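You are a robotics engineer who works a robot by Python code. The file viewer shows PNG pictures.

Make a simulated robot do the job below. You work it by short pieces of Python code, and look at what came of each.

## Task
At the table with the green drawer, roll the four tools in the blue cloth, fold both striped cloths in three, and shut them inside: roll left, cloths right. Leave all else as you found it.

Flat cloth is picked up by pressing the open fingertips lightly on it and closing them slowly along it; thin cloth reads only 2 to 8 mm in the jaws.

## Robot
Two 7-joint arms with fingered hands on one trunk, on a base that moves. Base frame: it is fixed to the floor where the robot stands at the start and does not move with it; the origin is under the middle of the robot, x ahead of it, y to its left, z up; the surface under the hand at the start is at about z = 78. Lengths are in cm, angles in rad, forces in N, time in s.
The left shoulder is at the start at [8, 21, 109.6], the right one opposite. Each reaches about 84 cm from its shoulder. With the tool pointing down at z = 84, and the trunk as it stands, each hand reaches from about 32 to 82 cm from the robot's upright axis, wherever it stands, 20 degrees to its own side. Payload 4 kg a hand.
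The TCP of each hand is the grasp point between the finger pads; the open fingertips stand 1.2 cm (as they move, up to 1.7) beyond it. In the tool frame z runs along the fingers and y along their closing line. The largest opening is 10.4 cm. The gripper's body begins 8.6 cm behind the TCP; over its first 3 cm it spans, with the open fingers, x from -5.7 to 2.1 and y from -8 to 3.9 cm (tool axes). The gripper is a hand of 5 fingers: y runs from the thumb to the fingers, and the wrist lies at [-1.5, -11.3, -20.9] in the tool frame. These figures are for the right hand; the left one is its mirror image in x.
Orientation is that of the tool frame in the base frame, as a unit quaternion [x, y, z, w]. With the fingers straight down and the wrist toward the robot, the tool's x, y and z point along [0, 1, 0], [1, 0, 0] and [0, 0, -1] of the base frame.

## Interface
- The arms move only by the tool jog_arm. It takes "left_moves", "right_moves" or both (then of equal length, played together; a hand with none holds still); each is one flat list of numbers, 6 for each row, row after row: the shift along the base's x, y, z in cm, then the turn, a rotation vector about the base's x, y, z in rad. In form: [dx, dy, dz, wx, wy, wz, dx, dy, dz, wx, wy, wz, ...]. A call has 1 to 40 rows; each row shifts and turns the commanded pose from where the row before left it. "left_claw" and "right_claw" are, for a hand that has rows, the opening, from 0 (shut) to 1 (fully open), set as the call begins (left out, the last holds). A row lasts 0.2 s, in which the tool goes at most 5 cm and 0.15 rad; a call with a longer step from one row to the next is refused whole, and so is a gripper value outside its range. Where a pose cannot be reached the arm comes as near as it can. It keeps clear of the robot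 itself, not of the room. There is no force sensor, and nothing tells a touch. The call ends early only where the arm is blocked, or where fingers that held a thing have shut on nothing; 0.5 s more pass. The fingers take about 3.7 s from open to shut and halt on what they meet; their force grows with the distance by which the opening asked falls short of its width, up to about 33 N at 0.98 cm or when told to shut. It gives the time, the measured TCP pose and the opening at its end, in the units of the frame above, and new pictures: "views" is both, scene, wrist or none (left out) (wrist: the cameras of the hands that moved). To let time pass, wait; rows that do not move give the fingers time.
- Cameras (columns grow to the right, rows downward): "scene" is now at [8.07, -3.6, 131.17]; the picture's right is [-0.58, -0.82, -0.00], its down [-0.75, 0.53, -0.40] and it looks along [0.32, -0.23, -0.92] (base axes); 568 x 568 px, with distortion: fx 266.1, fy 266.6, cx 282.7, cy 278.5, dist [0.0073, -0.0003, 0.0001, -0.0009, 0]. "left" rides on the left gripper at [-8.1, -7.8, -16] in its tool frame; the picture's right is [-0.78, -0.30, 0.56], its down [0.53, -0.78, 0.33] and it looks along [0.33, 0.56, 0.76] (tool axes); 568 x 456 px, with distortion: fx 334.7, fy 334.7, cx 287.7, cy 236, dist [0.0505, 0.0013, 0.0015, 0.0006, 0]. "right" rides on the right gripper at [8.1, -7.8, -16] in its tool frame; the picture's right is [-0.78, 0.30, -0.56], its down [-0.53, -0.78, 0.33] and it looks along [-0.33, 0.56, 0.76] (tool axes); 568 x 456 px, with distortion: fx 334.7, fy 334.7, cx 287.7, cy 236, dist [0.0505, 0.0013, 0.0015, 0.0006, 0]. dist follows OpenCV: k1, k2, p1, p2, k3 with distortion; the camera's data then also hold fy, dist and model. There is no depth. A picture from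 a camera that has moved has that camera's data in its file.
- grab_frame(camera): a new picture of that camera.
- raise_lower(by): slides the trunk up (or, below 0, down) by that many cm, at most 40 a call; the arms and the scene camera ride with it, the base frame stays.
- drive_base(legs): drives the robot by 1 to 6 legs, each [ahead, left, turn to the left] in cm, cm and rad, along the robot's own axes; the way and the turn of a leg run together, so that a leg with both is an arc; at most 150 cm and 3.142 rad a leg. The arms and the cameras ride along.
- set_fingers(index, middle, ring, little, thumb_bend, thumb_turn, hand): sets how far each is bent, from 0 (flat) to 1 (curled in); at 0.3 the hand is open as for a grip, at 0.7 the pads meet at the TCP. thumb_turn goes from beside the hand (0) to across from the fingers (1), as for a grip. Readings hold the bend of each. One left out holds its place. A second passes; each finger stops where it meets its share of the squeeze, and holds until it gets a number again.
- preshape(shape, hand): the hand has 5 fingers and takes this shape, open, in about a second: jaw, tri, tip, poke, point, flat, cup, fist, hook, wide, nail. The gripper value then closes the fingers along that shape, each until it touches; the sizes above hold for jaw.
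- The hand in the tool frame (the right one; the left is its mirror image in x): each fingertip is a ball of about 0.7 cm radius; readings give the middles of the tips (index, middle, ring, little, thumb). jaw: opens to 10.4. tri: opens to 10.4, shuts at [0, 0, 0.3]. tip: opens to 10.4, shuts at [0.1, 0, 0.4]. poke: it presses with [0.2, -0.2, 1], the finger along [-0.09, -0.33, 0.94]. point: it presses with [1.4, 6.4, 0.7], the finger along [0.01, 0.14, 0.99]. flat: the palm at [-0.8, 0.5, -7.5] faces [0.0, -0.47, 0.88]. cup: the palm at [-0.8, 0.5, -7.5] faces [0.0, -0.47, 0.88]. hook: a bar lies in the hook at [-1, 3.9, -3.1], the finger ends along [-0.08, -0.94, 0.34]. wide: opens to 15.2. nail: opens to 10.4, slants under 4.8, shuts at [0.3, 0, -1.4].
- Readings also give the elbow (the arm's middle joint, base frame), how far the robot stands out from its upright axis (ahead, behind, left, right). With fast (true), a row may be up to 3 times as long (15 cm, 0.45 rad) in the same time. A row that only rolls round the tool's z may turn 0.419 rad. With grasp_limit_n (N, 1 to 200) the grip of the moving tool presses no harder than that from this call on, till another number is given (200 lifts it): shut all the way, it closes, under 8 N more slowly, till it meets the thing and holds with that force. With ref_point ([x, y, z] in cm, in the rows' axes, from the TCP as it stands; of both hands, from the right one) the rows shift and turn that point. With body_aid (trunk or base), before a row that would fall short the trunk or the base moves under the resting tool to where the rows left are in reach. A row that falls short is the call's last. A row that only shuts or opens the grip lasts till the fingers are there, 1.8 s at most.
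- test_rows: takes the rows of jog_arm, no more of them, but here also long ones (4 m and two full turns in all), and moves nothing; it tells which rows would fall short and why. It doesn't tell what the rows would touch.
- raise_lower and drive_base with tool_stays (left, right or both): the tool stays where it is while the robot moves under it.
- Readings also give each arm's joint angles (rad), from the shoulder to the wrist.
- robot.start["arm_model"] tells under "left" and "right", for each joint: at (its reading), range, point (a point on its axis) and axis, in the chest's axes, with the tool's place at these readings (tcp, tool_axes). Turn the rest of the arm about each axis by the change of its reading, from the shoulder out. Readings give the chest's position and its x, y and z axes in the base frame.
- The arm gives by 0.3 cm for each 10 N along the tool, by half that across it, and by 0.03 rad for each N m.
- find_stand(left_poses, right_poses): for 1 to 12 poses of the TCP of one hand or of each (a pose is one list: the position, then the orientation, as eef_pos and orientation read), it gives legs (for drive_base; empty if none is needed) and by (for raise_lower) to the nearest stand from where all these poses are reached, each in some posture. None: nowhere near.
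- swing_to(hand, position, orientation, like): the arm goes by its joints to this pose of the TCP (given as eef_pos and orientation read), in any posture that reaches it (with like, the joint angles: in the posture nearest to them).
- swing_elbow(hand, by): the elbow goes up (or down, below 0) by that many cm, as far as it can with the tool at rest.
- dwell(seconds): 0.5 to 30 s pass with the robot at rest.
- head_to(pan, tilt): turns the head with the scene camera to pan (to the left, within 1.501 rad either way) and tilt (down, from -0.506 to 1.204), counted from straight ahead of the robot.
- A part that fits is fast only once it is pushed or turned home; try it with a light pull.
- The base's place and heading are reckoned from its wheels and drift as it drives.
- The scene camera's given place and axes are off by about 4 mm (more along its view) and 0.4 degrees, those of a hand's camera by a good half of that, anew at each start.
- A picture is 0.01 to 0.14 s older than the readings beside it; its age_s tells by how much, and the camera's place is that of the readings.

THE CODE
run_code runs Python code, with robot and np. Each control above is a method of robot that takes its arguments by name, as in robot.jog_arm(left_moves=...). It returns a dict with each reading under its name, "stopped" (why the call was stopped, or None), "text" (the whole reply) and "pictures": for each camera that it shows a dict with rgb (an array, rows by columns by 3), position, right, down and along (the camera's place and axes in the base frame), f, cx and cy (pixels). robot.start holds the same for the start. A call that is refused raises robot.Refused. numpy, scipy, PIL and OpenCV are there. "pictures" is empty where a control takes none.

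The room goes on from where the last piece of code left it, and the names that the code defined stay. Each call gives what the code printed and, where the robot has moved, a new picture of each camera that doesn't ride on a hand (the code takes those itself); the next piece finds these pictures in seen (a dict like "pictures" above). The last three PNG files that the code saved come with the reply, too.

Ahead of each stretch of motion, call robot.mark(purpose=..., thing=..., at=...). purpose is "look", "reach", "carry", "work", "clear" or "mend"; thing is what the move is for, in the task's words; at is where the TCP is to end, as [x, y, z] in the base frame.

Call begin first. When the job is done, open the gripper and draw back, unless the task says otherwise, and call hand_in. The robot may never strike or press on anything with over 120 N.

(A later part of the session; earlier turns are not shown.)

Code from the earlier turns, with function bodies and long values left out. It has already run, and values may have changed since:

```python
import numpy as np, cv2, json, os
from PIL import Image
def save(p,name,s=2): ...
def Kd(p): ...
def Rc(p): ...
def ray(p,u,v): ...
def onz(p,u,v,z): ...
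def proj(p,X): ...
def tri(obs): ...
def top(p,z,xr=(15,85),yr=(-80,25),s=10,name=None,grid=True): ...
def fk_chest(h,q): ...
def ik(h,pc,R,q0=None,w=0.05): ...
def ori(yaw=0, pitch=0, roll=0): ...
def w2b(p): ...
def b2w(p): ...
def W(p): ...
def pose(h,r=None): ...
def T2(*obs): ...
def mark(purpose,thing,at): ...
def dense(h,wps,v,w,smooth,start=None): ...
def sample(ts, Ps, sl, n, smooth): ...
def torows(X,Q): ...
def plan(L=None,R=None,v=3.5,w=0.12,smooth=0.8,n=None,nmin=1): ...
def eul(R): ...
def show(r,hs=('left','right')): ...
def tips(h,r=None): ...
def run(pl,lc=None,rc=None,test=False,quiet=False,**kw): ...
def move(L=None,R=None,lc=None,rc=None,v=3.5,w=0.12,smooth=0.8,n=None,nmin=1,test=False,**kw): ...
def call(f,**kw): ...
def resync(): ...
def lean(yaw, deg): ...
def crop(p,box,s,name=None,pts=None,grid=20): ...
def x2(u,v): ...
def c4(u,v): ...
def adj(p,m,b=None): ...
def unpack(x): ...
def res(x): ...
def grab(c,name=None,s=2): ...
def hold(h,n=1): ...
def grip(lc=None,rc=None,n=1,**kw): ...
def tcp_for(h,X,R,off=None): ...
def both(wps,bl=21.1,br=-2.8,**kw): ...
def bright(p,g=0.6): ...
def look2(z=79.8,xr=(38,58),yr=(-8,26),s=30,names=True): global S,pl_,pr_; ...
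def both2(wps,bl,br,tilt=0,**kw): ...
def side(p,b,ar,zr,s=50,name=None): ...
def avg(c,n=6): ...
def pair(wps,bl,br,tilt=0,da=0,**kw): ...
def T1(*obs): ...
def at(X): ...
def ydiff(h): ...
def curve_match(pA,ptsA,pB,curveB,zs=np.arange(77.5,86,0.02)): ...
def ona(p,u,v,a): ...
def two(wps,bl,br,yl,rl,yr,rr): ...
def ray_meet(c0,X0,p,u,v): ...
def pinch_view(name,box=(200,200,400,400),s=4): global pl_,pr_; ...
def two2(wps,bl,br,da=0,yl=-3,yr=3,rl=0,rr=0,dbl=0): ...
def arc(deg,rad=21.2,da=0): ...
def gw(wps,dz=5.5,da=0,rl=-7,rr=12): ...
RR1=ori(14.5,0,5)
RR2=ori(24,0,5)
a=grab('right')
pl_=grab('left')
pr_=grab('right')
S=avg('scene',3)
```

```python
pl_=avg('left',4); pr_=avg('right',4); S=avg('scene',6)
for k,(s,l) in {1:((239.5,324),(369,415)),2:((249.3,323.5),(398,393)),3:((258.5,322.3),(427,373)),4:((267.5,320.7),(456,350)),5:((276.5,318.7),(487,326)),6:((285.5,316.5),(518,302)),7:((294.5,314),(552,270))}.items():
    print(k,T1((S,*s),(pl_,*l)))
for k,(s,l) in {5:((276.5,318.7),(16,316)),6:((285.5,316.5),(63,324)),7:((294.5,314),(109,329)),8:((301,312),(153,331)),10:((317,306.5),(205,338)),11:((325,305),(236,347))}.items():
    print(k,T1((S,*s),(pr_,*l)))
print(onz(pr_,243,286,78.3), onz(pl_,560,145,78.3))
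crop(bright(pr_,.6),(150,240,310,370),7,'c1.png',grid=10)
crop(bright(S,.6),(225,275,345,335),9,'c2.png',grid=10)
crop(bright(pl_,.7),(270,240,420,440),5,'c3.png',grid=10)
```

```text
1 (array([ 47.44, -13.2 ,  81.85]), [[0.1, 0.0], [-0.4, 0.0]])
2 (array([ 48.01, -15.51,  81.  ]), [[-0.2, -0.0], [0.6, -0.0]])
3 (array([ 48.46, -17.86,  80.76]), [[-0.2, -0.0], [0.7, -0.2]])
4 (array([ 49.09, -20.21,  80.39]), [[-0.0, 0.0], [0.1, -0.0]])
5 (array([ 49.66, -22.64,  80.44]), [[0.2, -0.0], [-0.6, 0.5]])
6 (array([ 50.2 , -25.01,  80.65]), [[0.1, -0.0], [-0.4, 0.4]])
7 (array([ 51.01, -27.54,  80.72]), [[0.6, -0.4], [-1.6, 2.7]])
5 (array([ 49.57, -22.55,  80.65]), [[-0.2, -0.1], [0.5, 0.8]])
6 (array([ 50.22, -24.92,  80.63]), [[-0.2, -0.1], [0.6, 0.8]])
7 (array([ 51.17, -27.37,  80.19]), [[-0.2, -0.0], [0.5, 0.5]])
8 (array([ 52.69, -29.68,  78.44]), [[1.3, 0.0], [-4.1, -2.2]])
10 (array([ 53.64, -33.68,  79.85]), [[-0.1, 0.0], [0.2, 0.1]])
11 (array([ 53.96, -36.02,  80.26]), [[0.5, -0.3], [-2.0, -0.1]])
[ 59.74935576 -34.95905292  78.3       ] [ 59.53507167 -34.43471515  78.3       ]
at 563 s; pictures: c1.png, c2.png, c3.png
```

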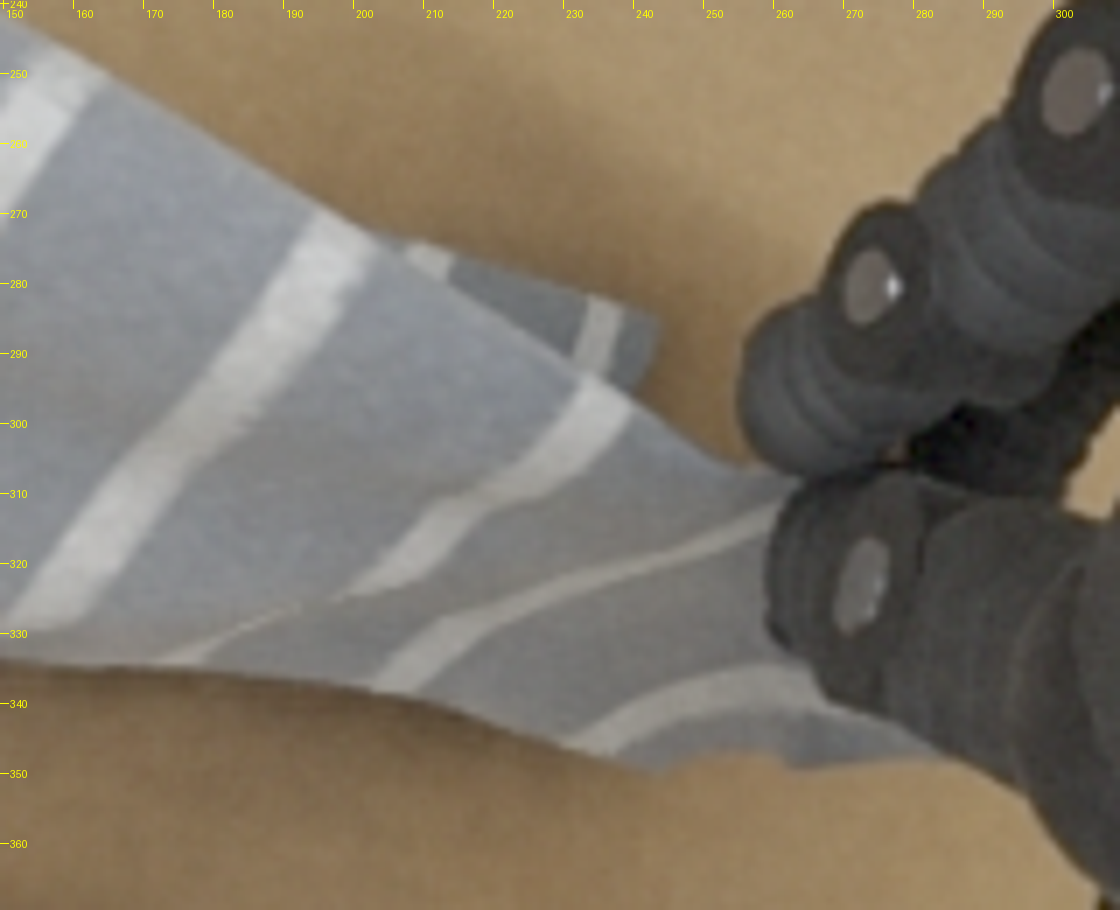

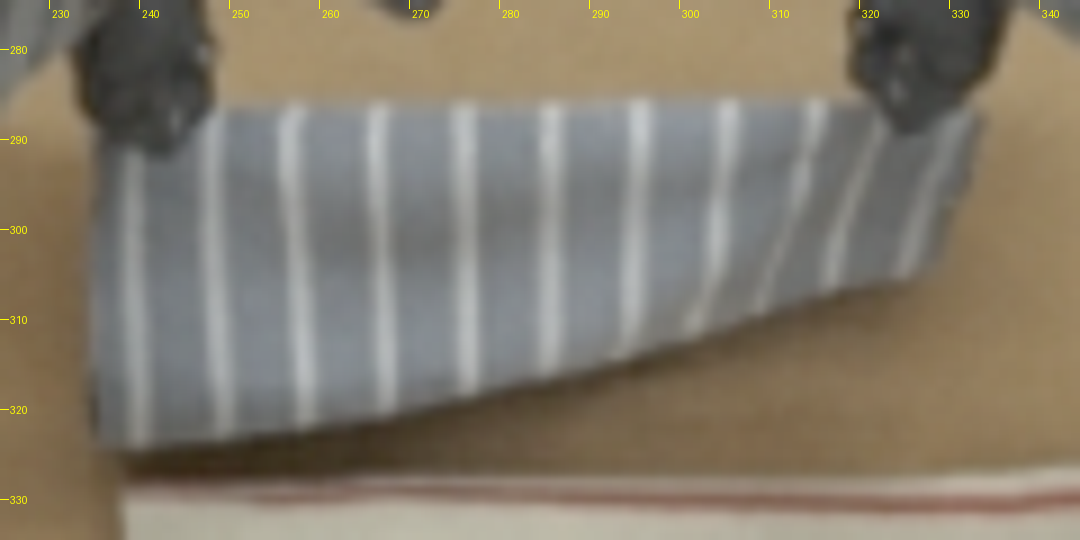

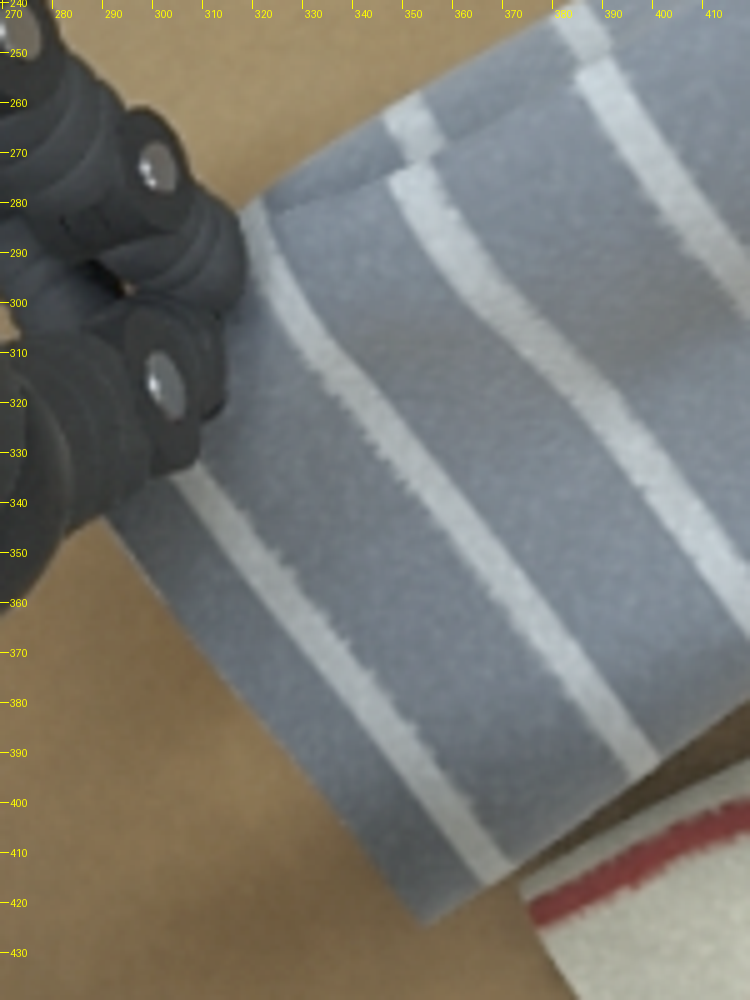

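```python
crop(bright(pl_,.6),(508,120,568,180),16,'c1.png',grid=10)
for uv in [(557,146),(562,143),(566,141)]:
    print(uv,T1((pl_,*uv),(pr_,210,274.5)),T1((pl_,*uv),(pr_,236,282)))
for z in (78.5,80,82,84,86): print(z,onz(pr_,236,282,z).round(1),onz(pr_,210,274.5,z).round(1), np.linalg.norm(onz(pr_,236,282,z)-onz(pr_,210,274.5,z)).round(2))
```

```text
(557, 146) (array([ 55.85, -30.81,  85.94]), [[0.5, 0.5], [0.2, -0.5]]) (array([ 59.52, -34.13,  78.6 ]), [[-0.8, -0.7], [-0.3, 0.8]])
(562, 143) (array([ 55.51, -30.73,  86.7 ]), [[0.3, 0.3], [0.2, -0.3]]) (array([ 58.89, -33.85,  79.98]), [[-1.0, -0.8], [-0.4, 0.9]])
(566, 141) (array([ 55.27, -30.67,  87.22]), [[0.1, 0.1], [0.0, -0.0]]) (array([ 58.44, -33.66,  80.91]), [[-1.2, -1.1], [-0.5, 1.2]])
78.5 [ 59.6 -34.1  78.5] [ 59.  -31.7  78.5] 2.52
80 [ 59.  -33.8  80. ] [ 58.4 -31.5  80. ] 2.39
82 [ 58.1 -33.4  82. ] [ 57.5 -31.3  82. ] 2.22
84 [ 57.2 -33.   84. ] [ 56.6 -31.   84. ] 2.04
86 [ 56.3 -32.6  86. ] [ 55.8 -30.8  86. ] 1.86
at 563 s; pictures: c1.png
```

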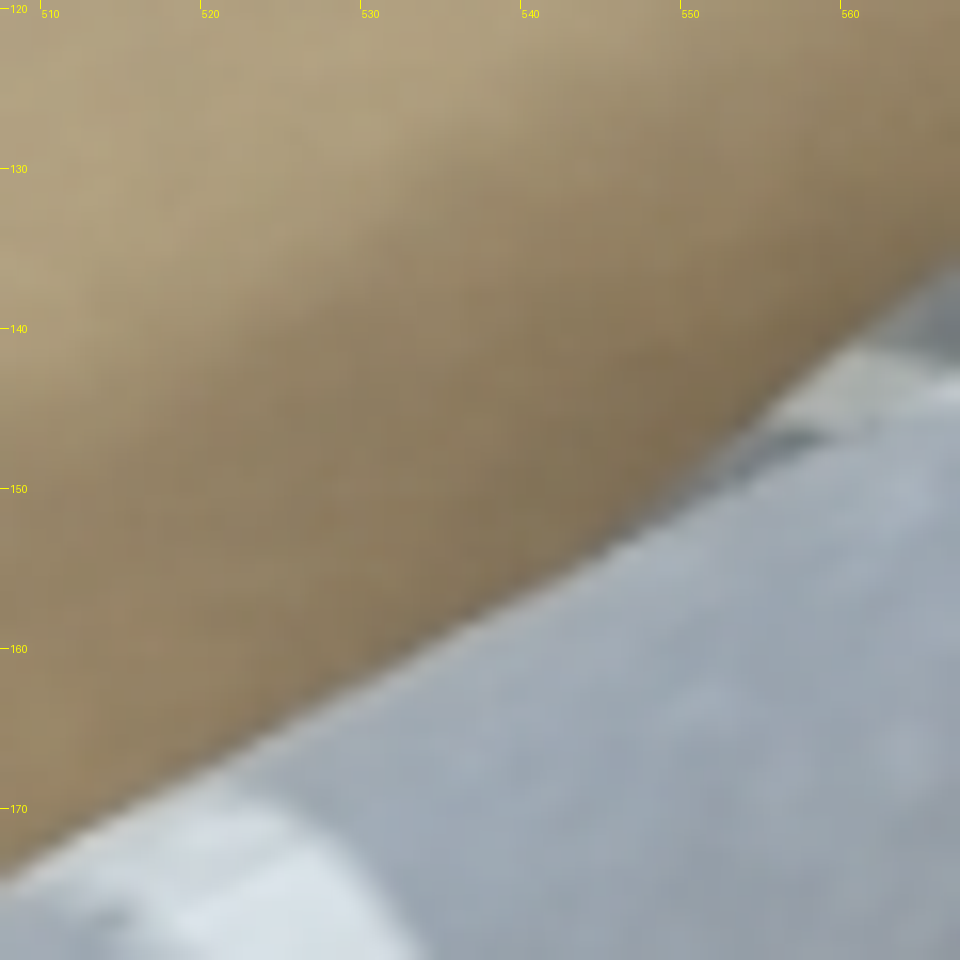

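```python
mark('work','grey striped cloth',(60,-14.25,96))
r=move(L=[((60,-14.25,96),ori(0,-8,-4))],R=[((60.3,-34.7,96),ori(0,-8,5))],v=1.6); print(ydiff('left'),ydiff('right'))
pl_=grab('left'); pr_=grab('right'); S=avg('scene',3)
save(bright(pl_,.8),'left.png'); save(bright(pr_,.8),'right.png'); crop(bright(S,.8),(200,215,370,345),6,'c1.png')
```

```text
left at [ 59.96 -14.22  95.92] cmd-err [-0.04  0.03 -0.08] ypr [ 0.  -8.2 -3.9] rot-err 0.004 gap 0.0 tri elbow [31. -6. 97.] q [-0.17  0.65 -0.06  1.66 -0.02 -1.8   0.24]
right at [ 60.3  -34.61  95.93] cmd-err [ 0.    0.09 -0.07] ypr [ 0.1 -8.   5.2] rot-err 0.004 gap 0.0 tri elbow [ 32. -49.  98.] q [ 0.15  0.7  -0.47  1.65  0.24 -1.76  0.42]
t 564.9 stopped None chest [  7.  -24.1 121.7]
1.09 1.19
at 566 s; pictures: scene, left.png, right.png, c1.png
```

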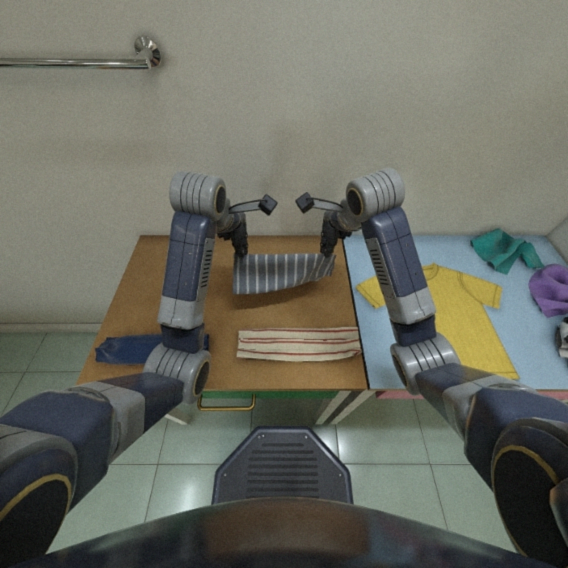

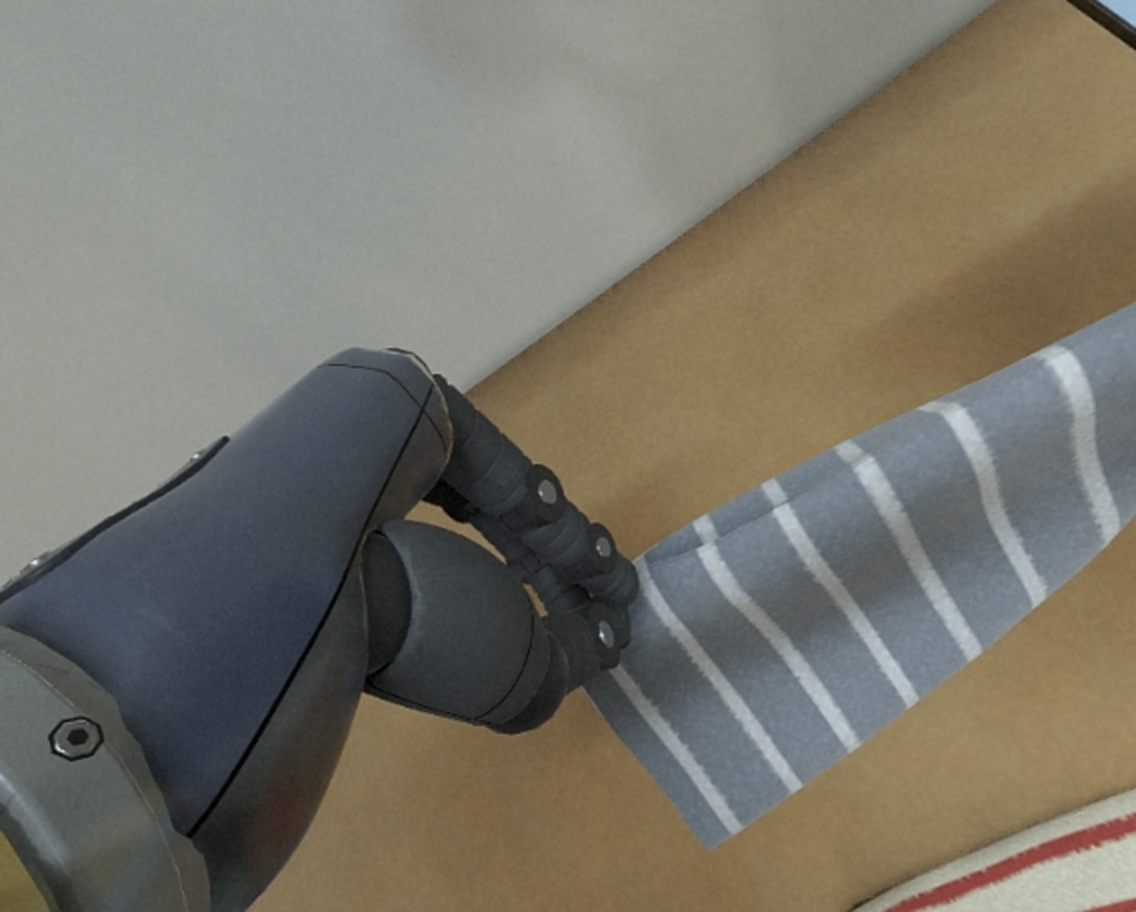

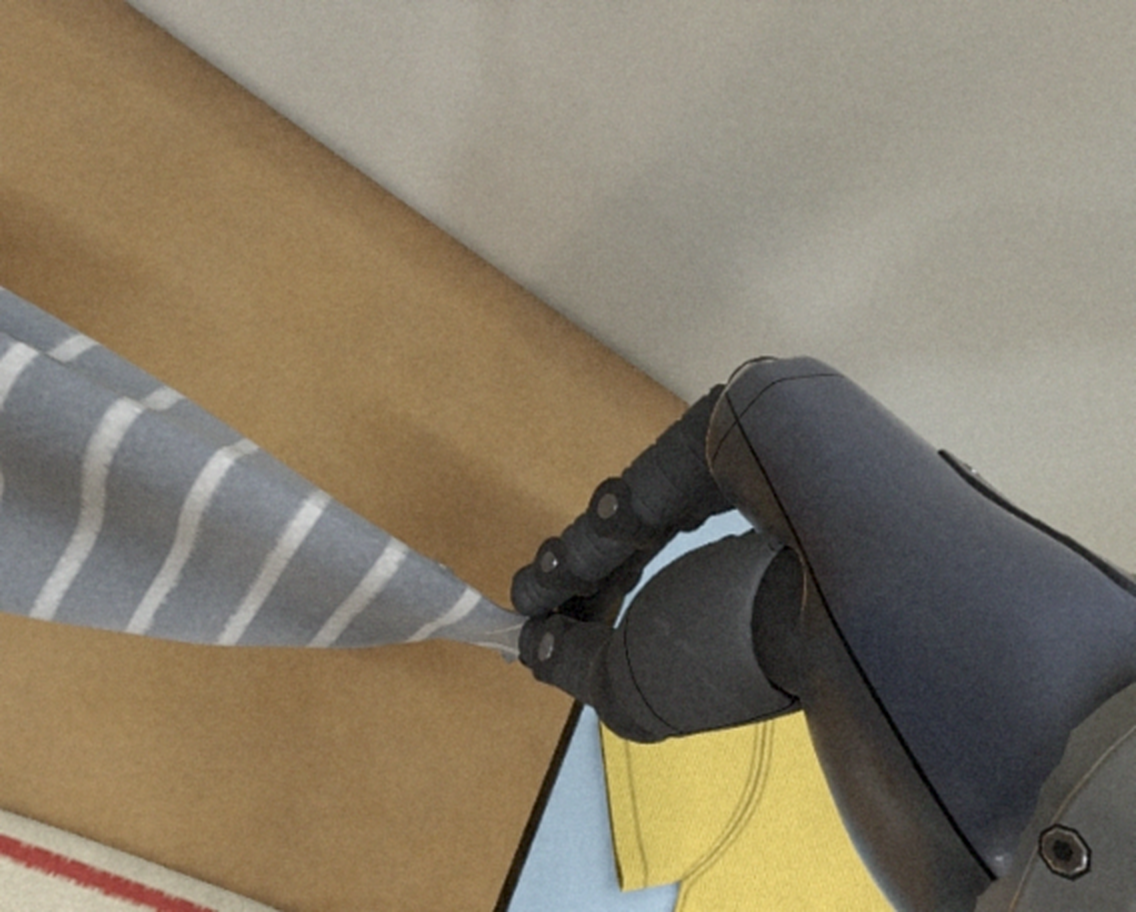

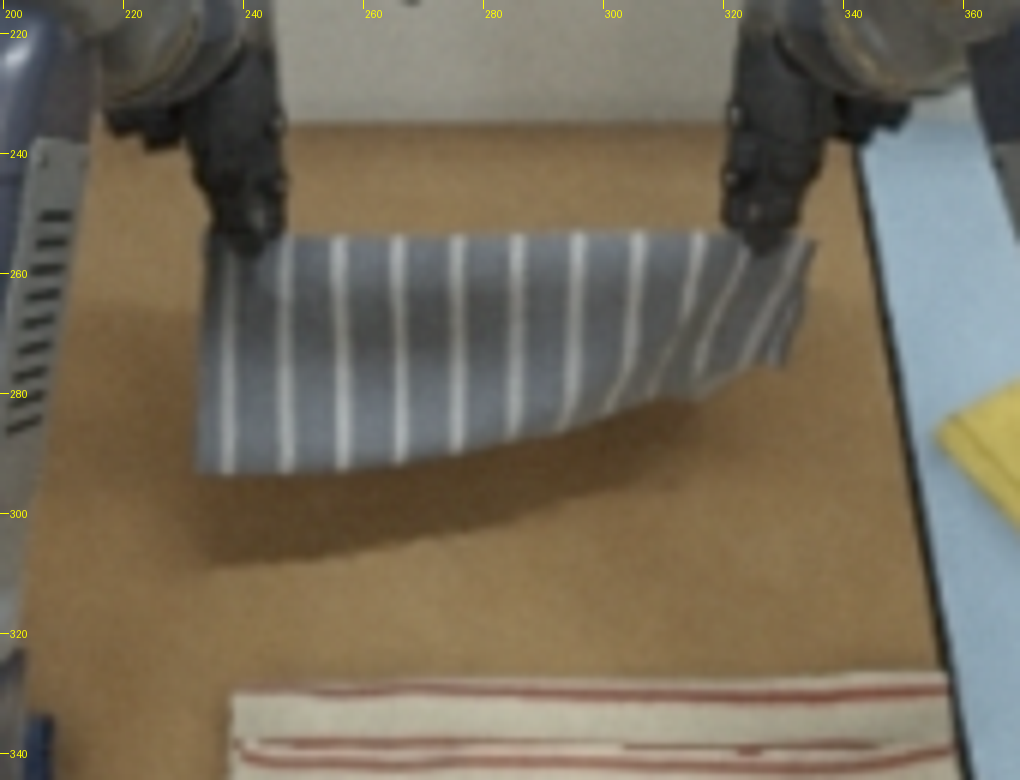

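```python
def g2(wps,bl=-14.25,br=-34.7,da=0.2,rl=-4,rr=5):
    return [((a,bl,z),ori(0,p,rl)) for a,z,p in wps],[((a+da,br,z),ori(0,p,rr)) for a,z,p in wps]
Lw,Rw=g2([(65,95,20),(67,91,45)])
move(L=Lw,R=Rw,v=1.8,test=True)
mark('work','grey striped cloth',(67,-14.25,91))
r=move(L=Lw,R=Rw,v=1.8); print(ydiff('left'),ydiff('right'))
pl_=grab('left'); pr_=grab('right'); S=avg('scene',3)
save(bright(pl_,.8),'left.png'); save(bright(pr_,.8),'right.png'); crop(bright(S,.8),(200,200,370,330),6,'c1.png')
```

```text
10 rows: every row is in reach
left fingertips at the last pose, as now bent (base frame): [[58.0, -36.9, 90.6], [58.9, -35.3, 90.7], [54.4, -31.8, 95.1], [54.4, -30.5, 95.1], [57.6, -35.9, 90.0]]
right fingertips at the last pose, as now bent (base frame): [[51.8, -54.5, 90.7], [51.5, -56.2, 90.6], [45.8, -56.4, 95.1], [45.0, -57.4, 95.3], [50.9, -55.1, 89.9]]
left at [ 66.9  -14.2   90.84] cmd-err [-0.1   0.05 -0.16] ypr [ 0.  44.6 -3.8] rot-err 0.007 gap 0.0 tri elbow [16. -3. 92.] q [-0.23  0.1  -0.08  1.6  -0.82 -0.41  0.9 ]
right at [ 67.24 -34.66  90.91] cmd-err [ 0.04  0.04 -0.09] ypr [ 0.  44.8  4.9] rot-err 0.004 gap 0.0 tri elbow [ 16. -46.  92.] q [ 0.18  0.12 -0.5   1.6  -0.81 -0.42  0.95]
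t 568.8 stopped None chest [  6.9 -24.  121.7]
1.16 1.2
at 569 s; pictures: scene, left.png, right.png, c1.png
```

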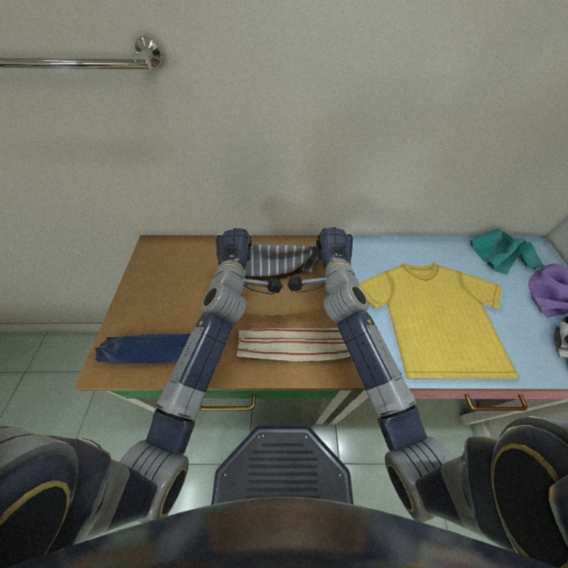

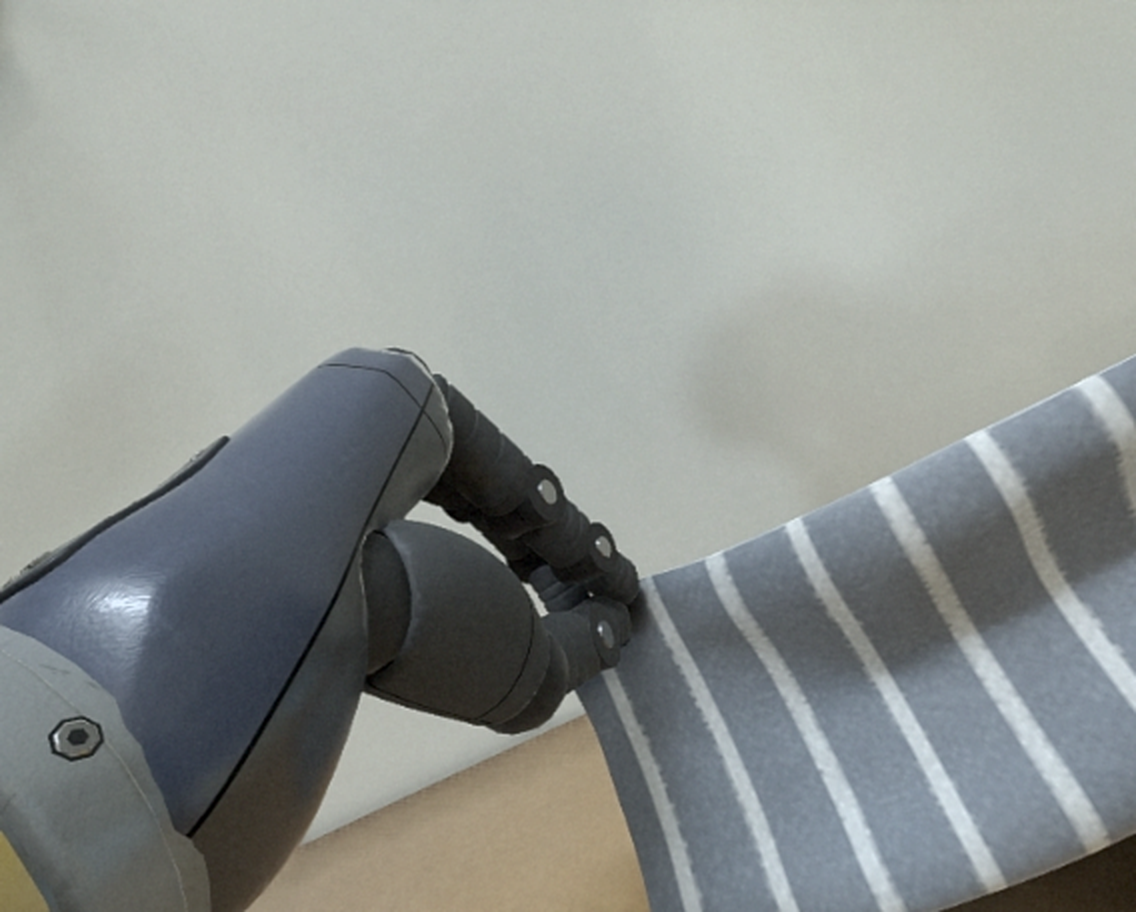

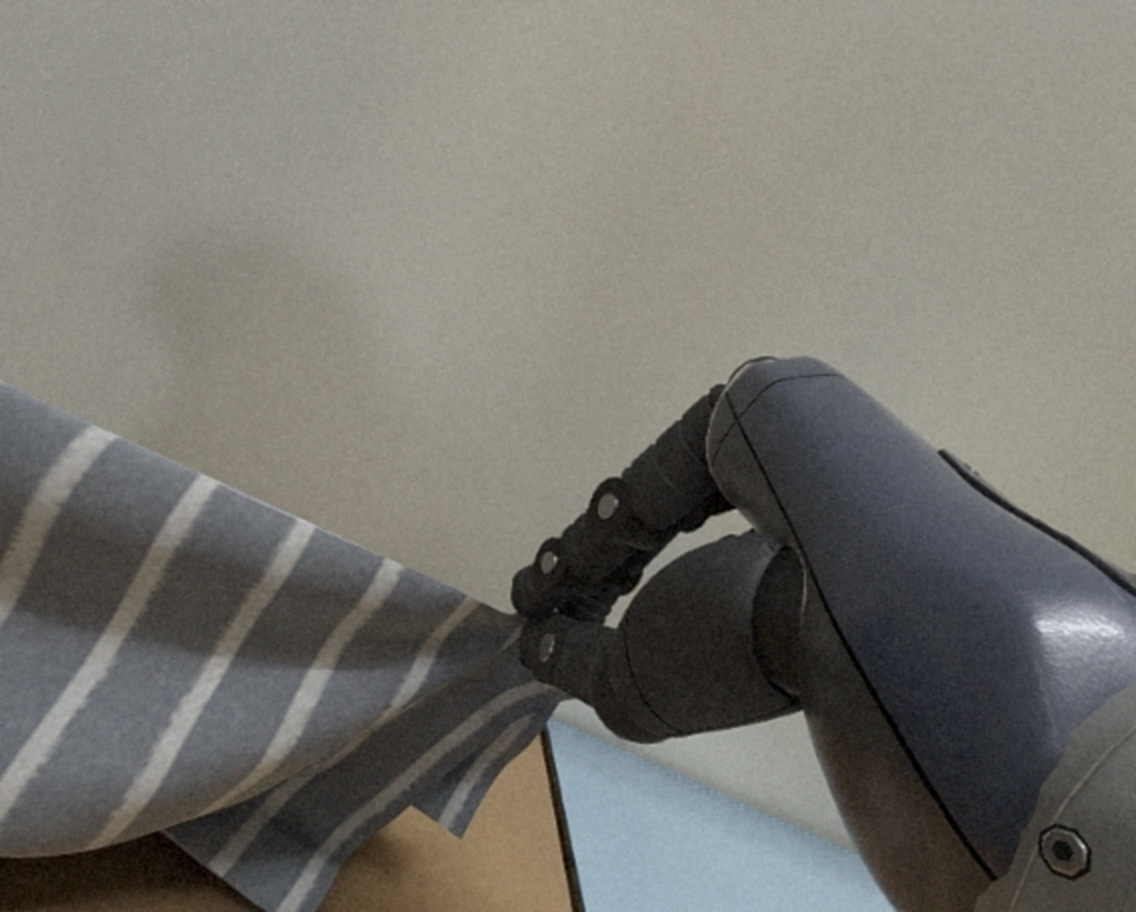

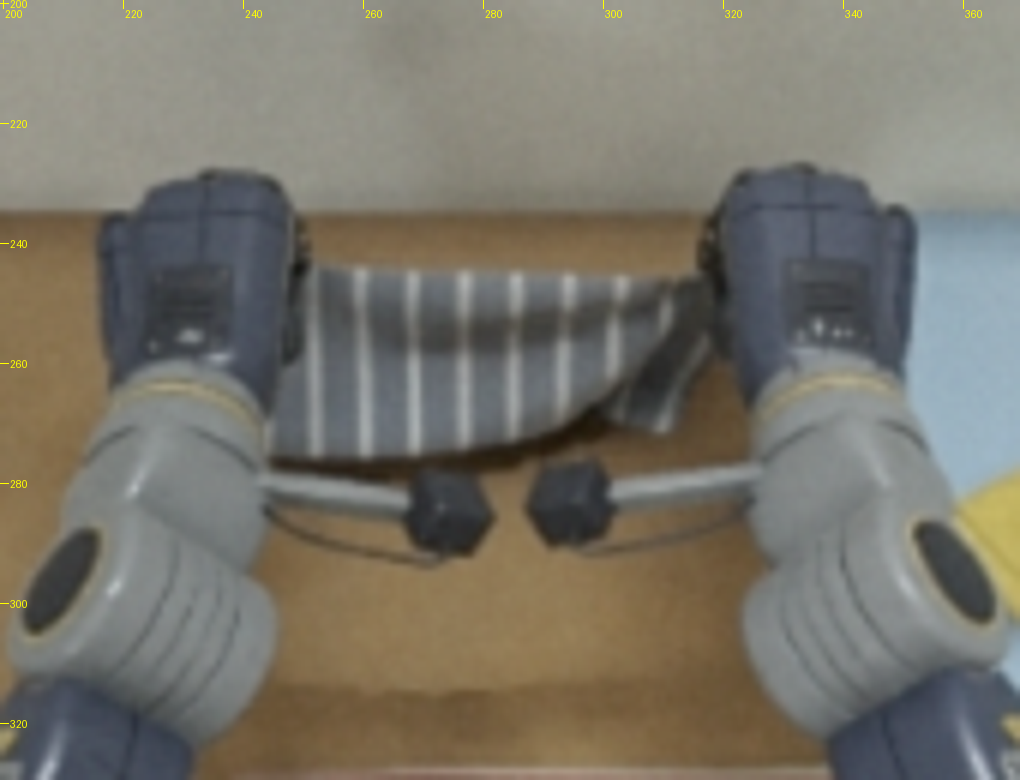

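```python
pl_=avg('left',4); pr_=avg('right',4); S=avg('scene',6)
crop(bright(pr_,.55),(0,290,300,456),4,'c1.png',grid=20)
crop(bright(S,.6),(235,235,330,290),11,'c2.png',grid=10)
pR=pose('right')[0]
for z in (80,81,82,83,84,85): X=onz(pr_,230,418,z); print(z,X.round(1),np.linalg.norm(X-pR).round(1))
print('stripe10 end',T1((pr_,108,433),(S,303,270)))
print('stripe11 end',T1((pr_,143,457),(S,309.5,271.5)))
for k,(s,l) in {4:((268.5,275.5),(497,445)),5:((277,275),(548,422))}.items(): print(k,T1((S,*s),(pl_,*l)))
```

```text
80 [ 69.9 -37.7  80. ] 11.6
81 [ 68.8 -37.1  81. ] 10.3
82 [ 67.7 -36.5  82. ] 9.1
83 [ 66.5 -35.9  83. ] 8.0
84 [ 65.4 -35.2  84. ] 7.2
85 [ 64.3 -34.6  85. ] 6.6
stripe10 end (array([ 66.65, -30.28,  79.44]), [[2.1, 2.4], [-0.5, -0.3]])
stripe11 end (array([ 66.08, -32.41,  79.29]), [[-0.0, -0.3], [0.0, 0.0]])
4 (array([ 62.88, -20.11,  81.66]), [[-0.0, 0.0], [0.1, -0.2]])
5 (array([ 62.48, -22.5 ,  82.54]), [[-0.3, -0.2], [3.7, 0.6]])
at 569 s; pictures: c1.png, c2.png
```

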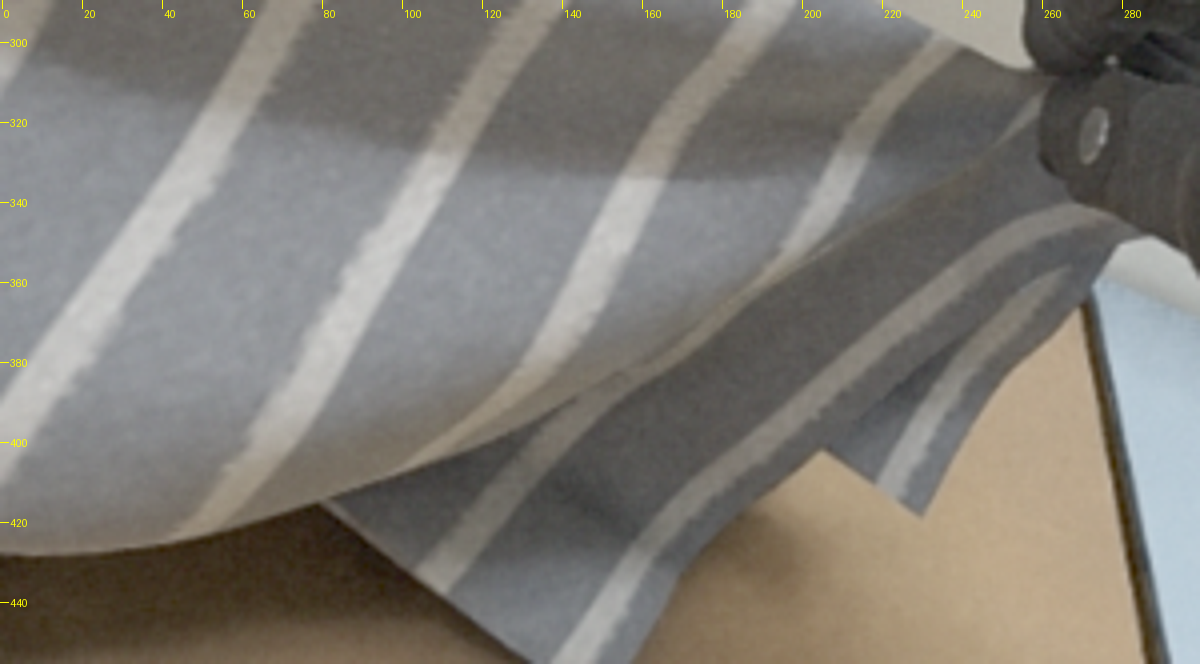

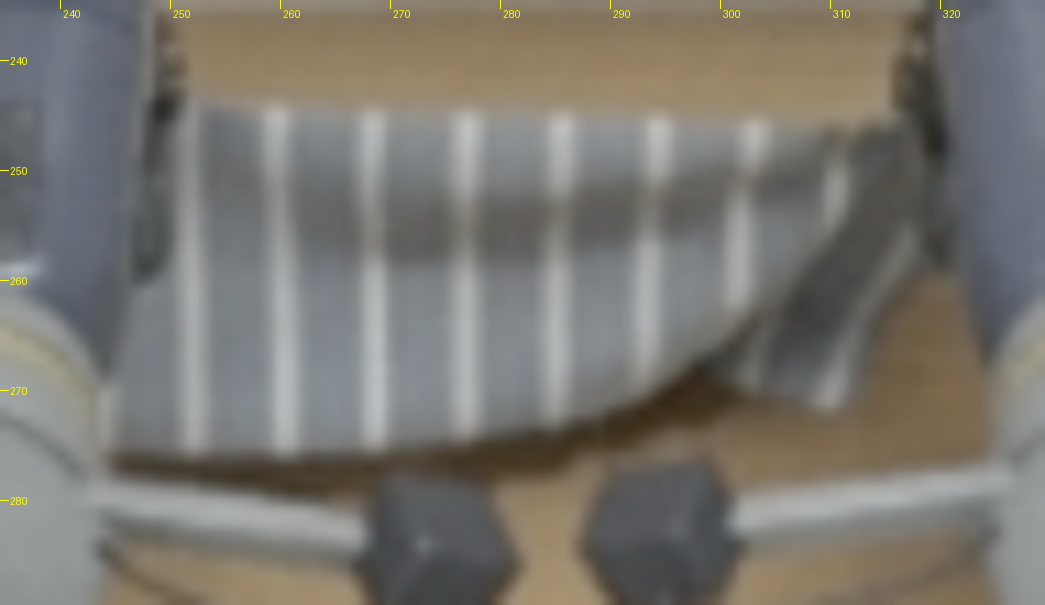

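```python
Lw=[((68.8,-14.6,90.2),ori(0,22,-5)),((69.3,-15.0,88.6),ori(-3,3,-6)),((67,-15.6,85.5),ori(-6,0,-6)),((65,-16.7,82),ori(-9,0,-6)),((63.7,-17.6,79.6),ori(-10,0,-6))]
Rw=[((67,-34.7,90.8),ori(0,30,6)),((66,-34.6,90.5),ori(-2,18,8)),((63.3,-34.5,90),ori(-4,12,10)),((60.5,-34.3,89.7),ori(-6,8,12)),((58.8,-34.2,89.5),ori(-7,6,14))]
pl=plan(Lw,Rw,v=1.5)
print(np.linalg.norm(pl['left'][0]-pl['right'][0],axis=1).round(1))
print(np.hstack([pl['left'][0],pl['right'][0]]).round(1))
run(pl,test=True)
```

```text
[20.5 20.4 20.3 20.3 20.2 20.1 20.  20.  19.9 19.8 19.8 19.7 19.7 19.7
 19.8 19.9 19.9]
[[ 67.  -14.2  91.   67.2 -34.7  91. ]
 [ 67.2 -14.3  90.9  67.2 -34.7  91. ]
 [ 67.6 -14.4  90.7  67.1 -34.7  90.9]
 [ 68.1 -14.5  90.5  67.1 -34.7  90.9]
 [ 68.6 -14.6  90.3  67.  -34.7  90.8]
 [ 68.9 -14.7  89.9  66.8 -34.7  90.7]
 [ 69.1 -14.8  89.3  66.4 -34.6  90.6]
 [ 69.2 -15.   88.8  66.  -34.6  90.5]
 [ 68.8 -15.1  87.9  65.3 -34.6  90.4]
 [ 68.  -15.3  86.8  64.4 -34.5  90.2]
 [ 67.2 -15.6  85.7  63.5 -34.5  90. ]
 [ 66.5 -15.9  84.5  62.6 -34.5  89.9]
 [ 65.8 -16.3  83.4  61.7 -34.4  89.8]
 [ 65.1 -16.7  82.2  60.8 -34.3  89.7]
 [ 64.5 -17.1  81.   59.9 -34.3  89.6]
 [ 63.9 -17.5  80.   59.1 -34.2  89.5]
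 [ 63.7 -17.6  79.6  58.8 -34.2  89.5]]
16 rows: every row is in reach
left fingertips at the last pose, as now bent (base frame): [[53.4, -38.8, 79.3], [54.6, -37.4, 79.0], [55.1, -35.1, 85.8], [55.6, -34.0, 86.1], [53.0, -37.6, 79.3]]
right fingertips at the last pose, as now bent (base frame): [[44.0, -51.1, 89.4], [43.4, -52.7, 89.0], [41.0, -55.2, 95.2], [40.2, -56.2, 95.4], [42.7, -51.5, 89.1]]
at 569 s; pictures: scene
```

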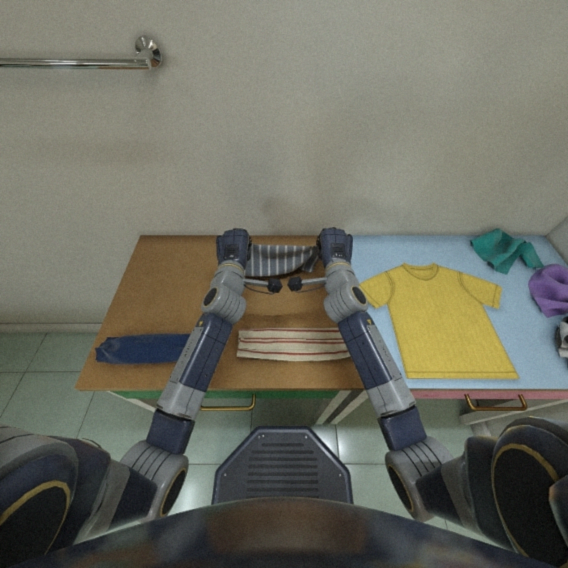

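```python
mark('mend','grey striped cloth',(63.7,-17.6,79.6))
r=run(pl); print(ydiff('left'),ydiff('right'))
pl_=grab('left'); pr_=grab('right'); S=avg('scene',3)
save(bright(pl_,.8),'left.png'); save(bright(pr_,.8),'right.png'); crop(bright(S,.8),(200,210,370,340),6,'c1.png')
```

```text
left at [ 63.64 -17.6   79.55] cmd-err [-0.06 -0.   -0.05] ypr [-10.1  -0.   -6. ] rot-err 0.001 gap 0.0 tri elbow [25. -4. 93.] q [-0.14  0.4  -0.13  1.34  0.08 -1.08  0.12]
right at [ 58.85 -34.19  89.44] cmd-err [ 0.05  0.01 -0.06] ypr [-6.7  6.1 14. ] rot-err 0.006 gap 0.0 tri elbow [ 21. -48.  92.] q [ 0.26  0.27 -0.55  1.83  0.   -1.29  0.55]
t 572.5 stopped None chest [  7.  -24.  121.7]
1.09 1.2
at 573 s; pictures: scene, left.png, right.png, c1.png
```

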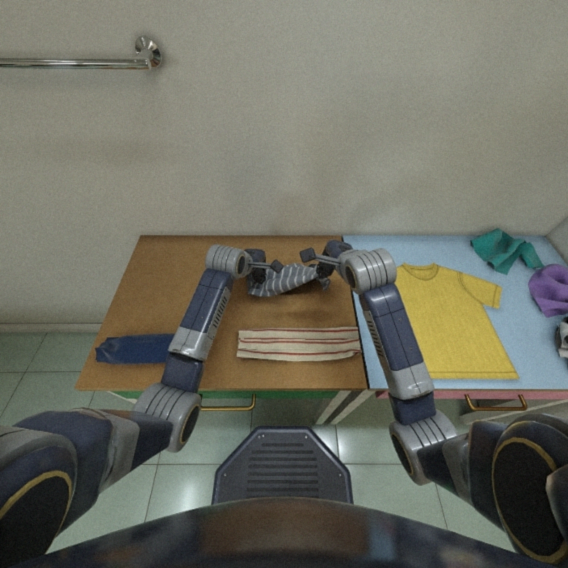

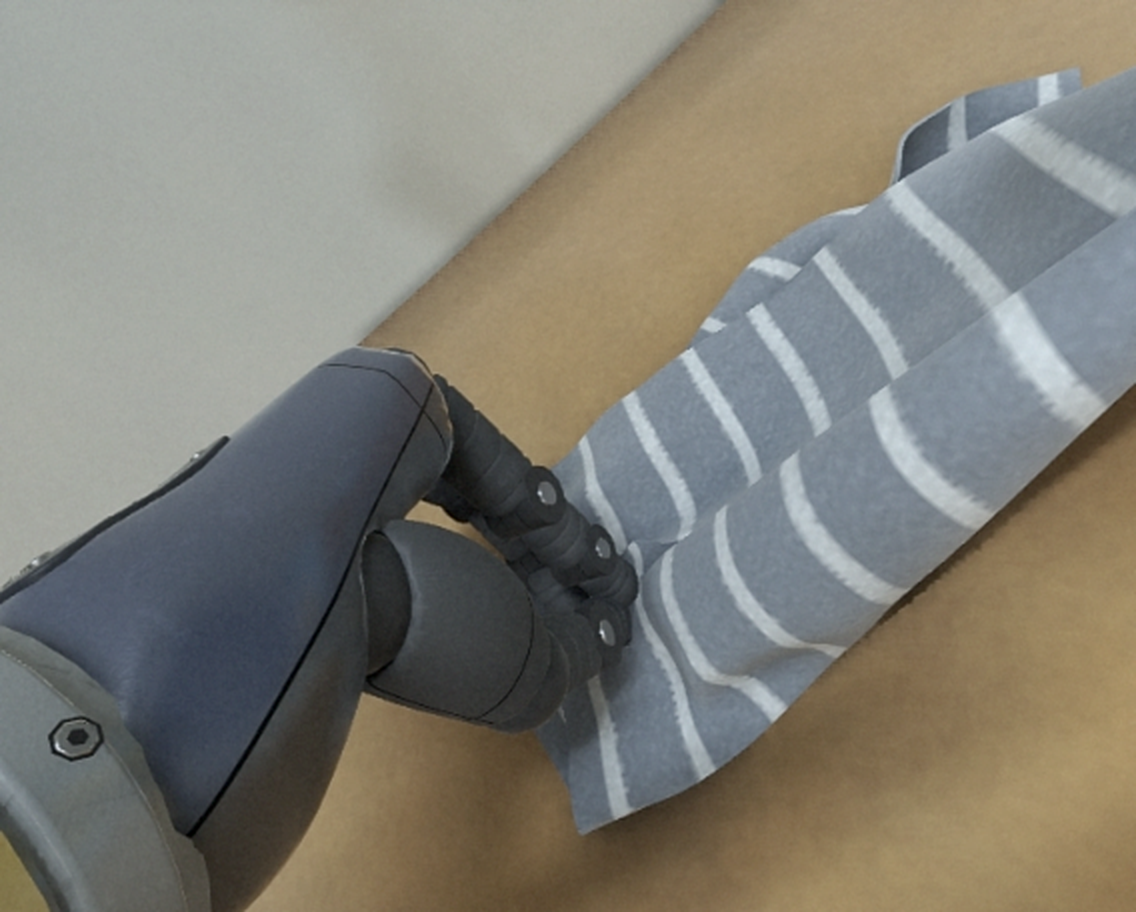

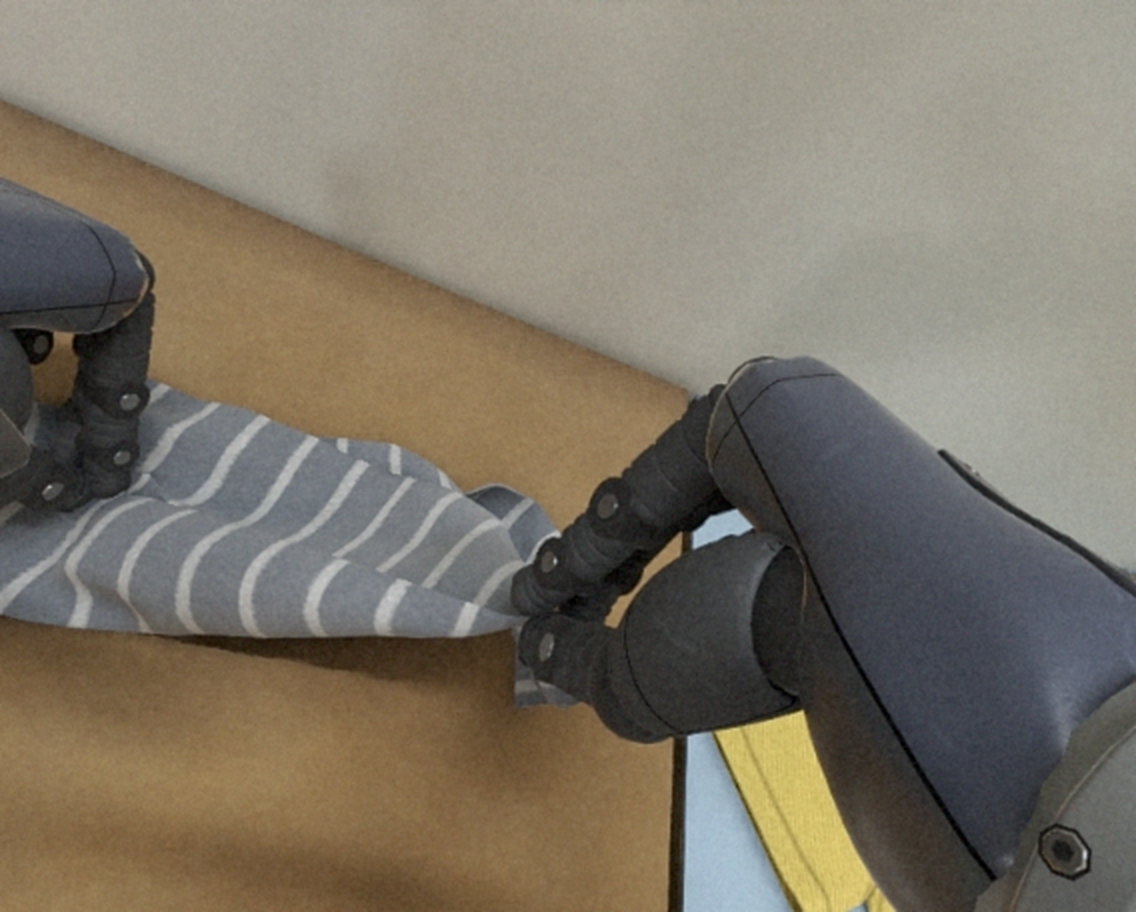

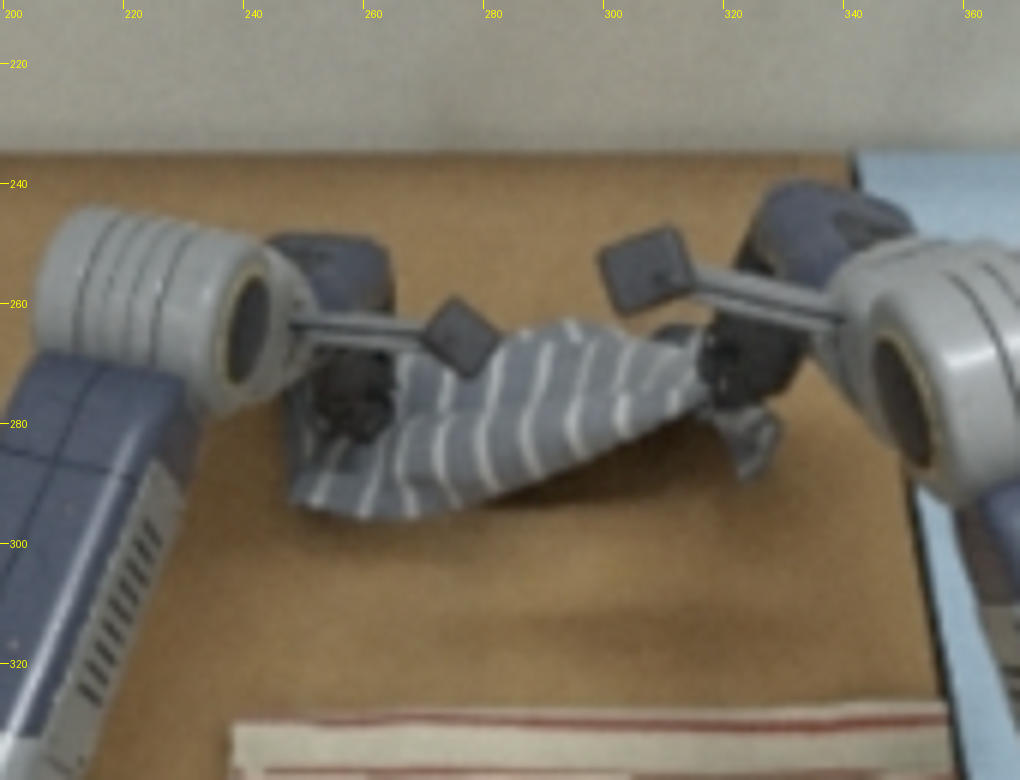

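```python
r=move(L=[((65.0,-16.0,84.0),ori(-10,0,-6))],R=[((60.5,-34.2,90.5),ori(-7,6,12))],v=1.3)
a=grab('left'); b_=grab('right')
r=grip(lc=2.6,n=6)
pl_=grab('left'); pr_=grab('right'); S=avg('scene',3)
Image.fromarray(np.hstack([bright(a,.8)['rgb'],bright(b_,.8)['rgb']])).save('c1.png')
save(bright(pl_,.8),'left.png'); save(bright(pr_,.8),'right.png')
```

```text
left at [ 64.96 -16.01  83.9 ] cmd-err [-0.04 -0.01 -0.1 ] ypr [-10.  -0.  -6.] rot-err 0.001 gap 0.0 tri elbow [27. -4. 94.] q [-0.1   0.48 -0.11  1.39  0.11 -1.21  0.08]
right at [ 60.51 -34.22  90.5 ] cmd-err [ 0.01 -0.02  0.  ] ypr [-6.8  5.7 12.3] rot-err 0.008 gap 0.0 tri elbow [ 23. -48.  93.] q [ 0.23  0.36 -0.55  1.78  0.01 -1.34  0.56]
t 574.1 stopped None chest [  7.  -24.1 121.7]
left at [ 64.94 -16.01  83.86] cmd-err [-0.06 -0.01 -0.14] ypr [-10.   -0.1  -5.9] rot-err 0.003 gap 2.48 tri elbow [27. -4. 94.] q [-0.1   0.48 -0.11  1.39  0.11 -1.21  0.08]
t 576.4 stopped None chest [  7.  -24.  121.7]
at 576 s; pictures: scene, c1.png, left.png, right.png
```

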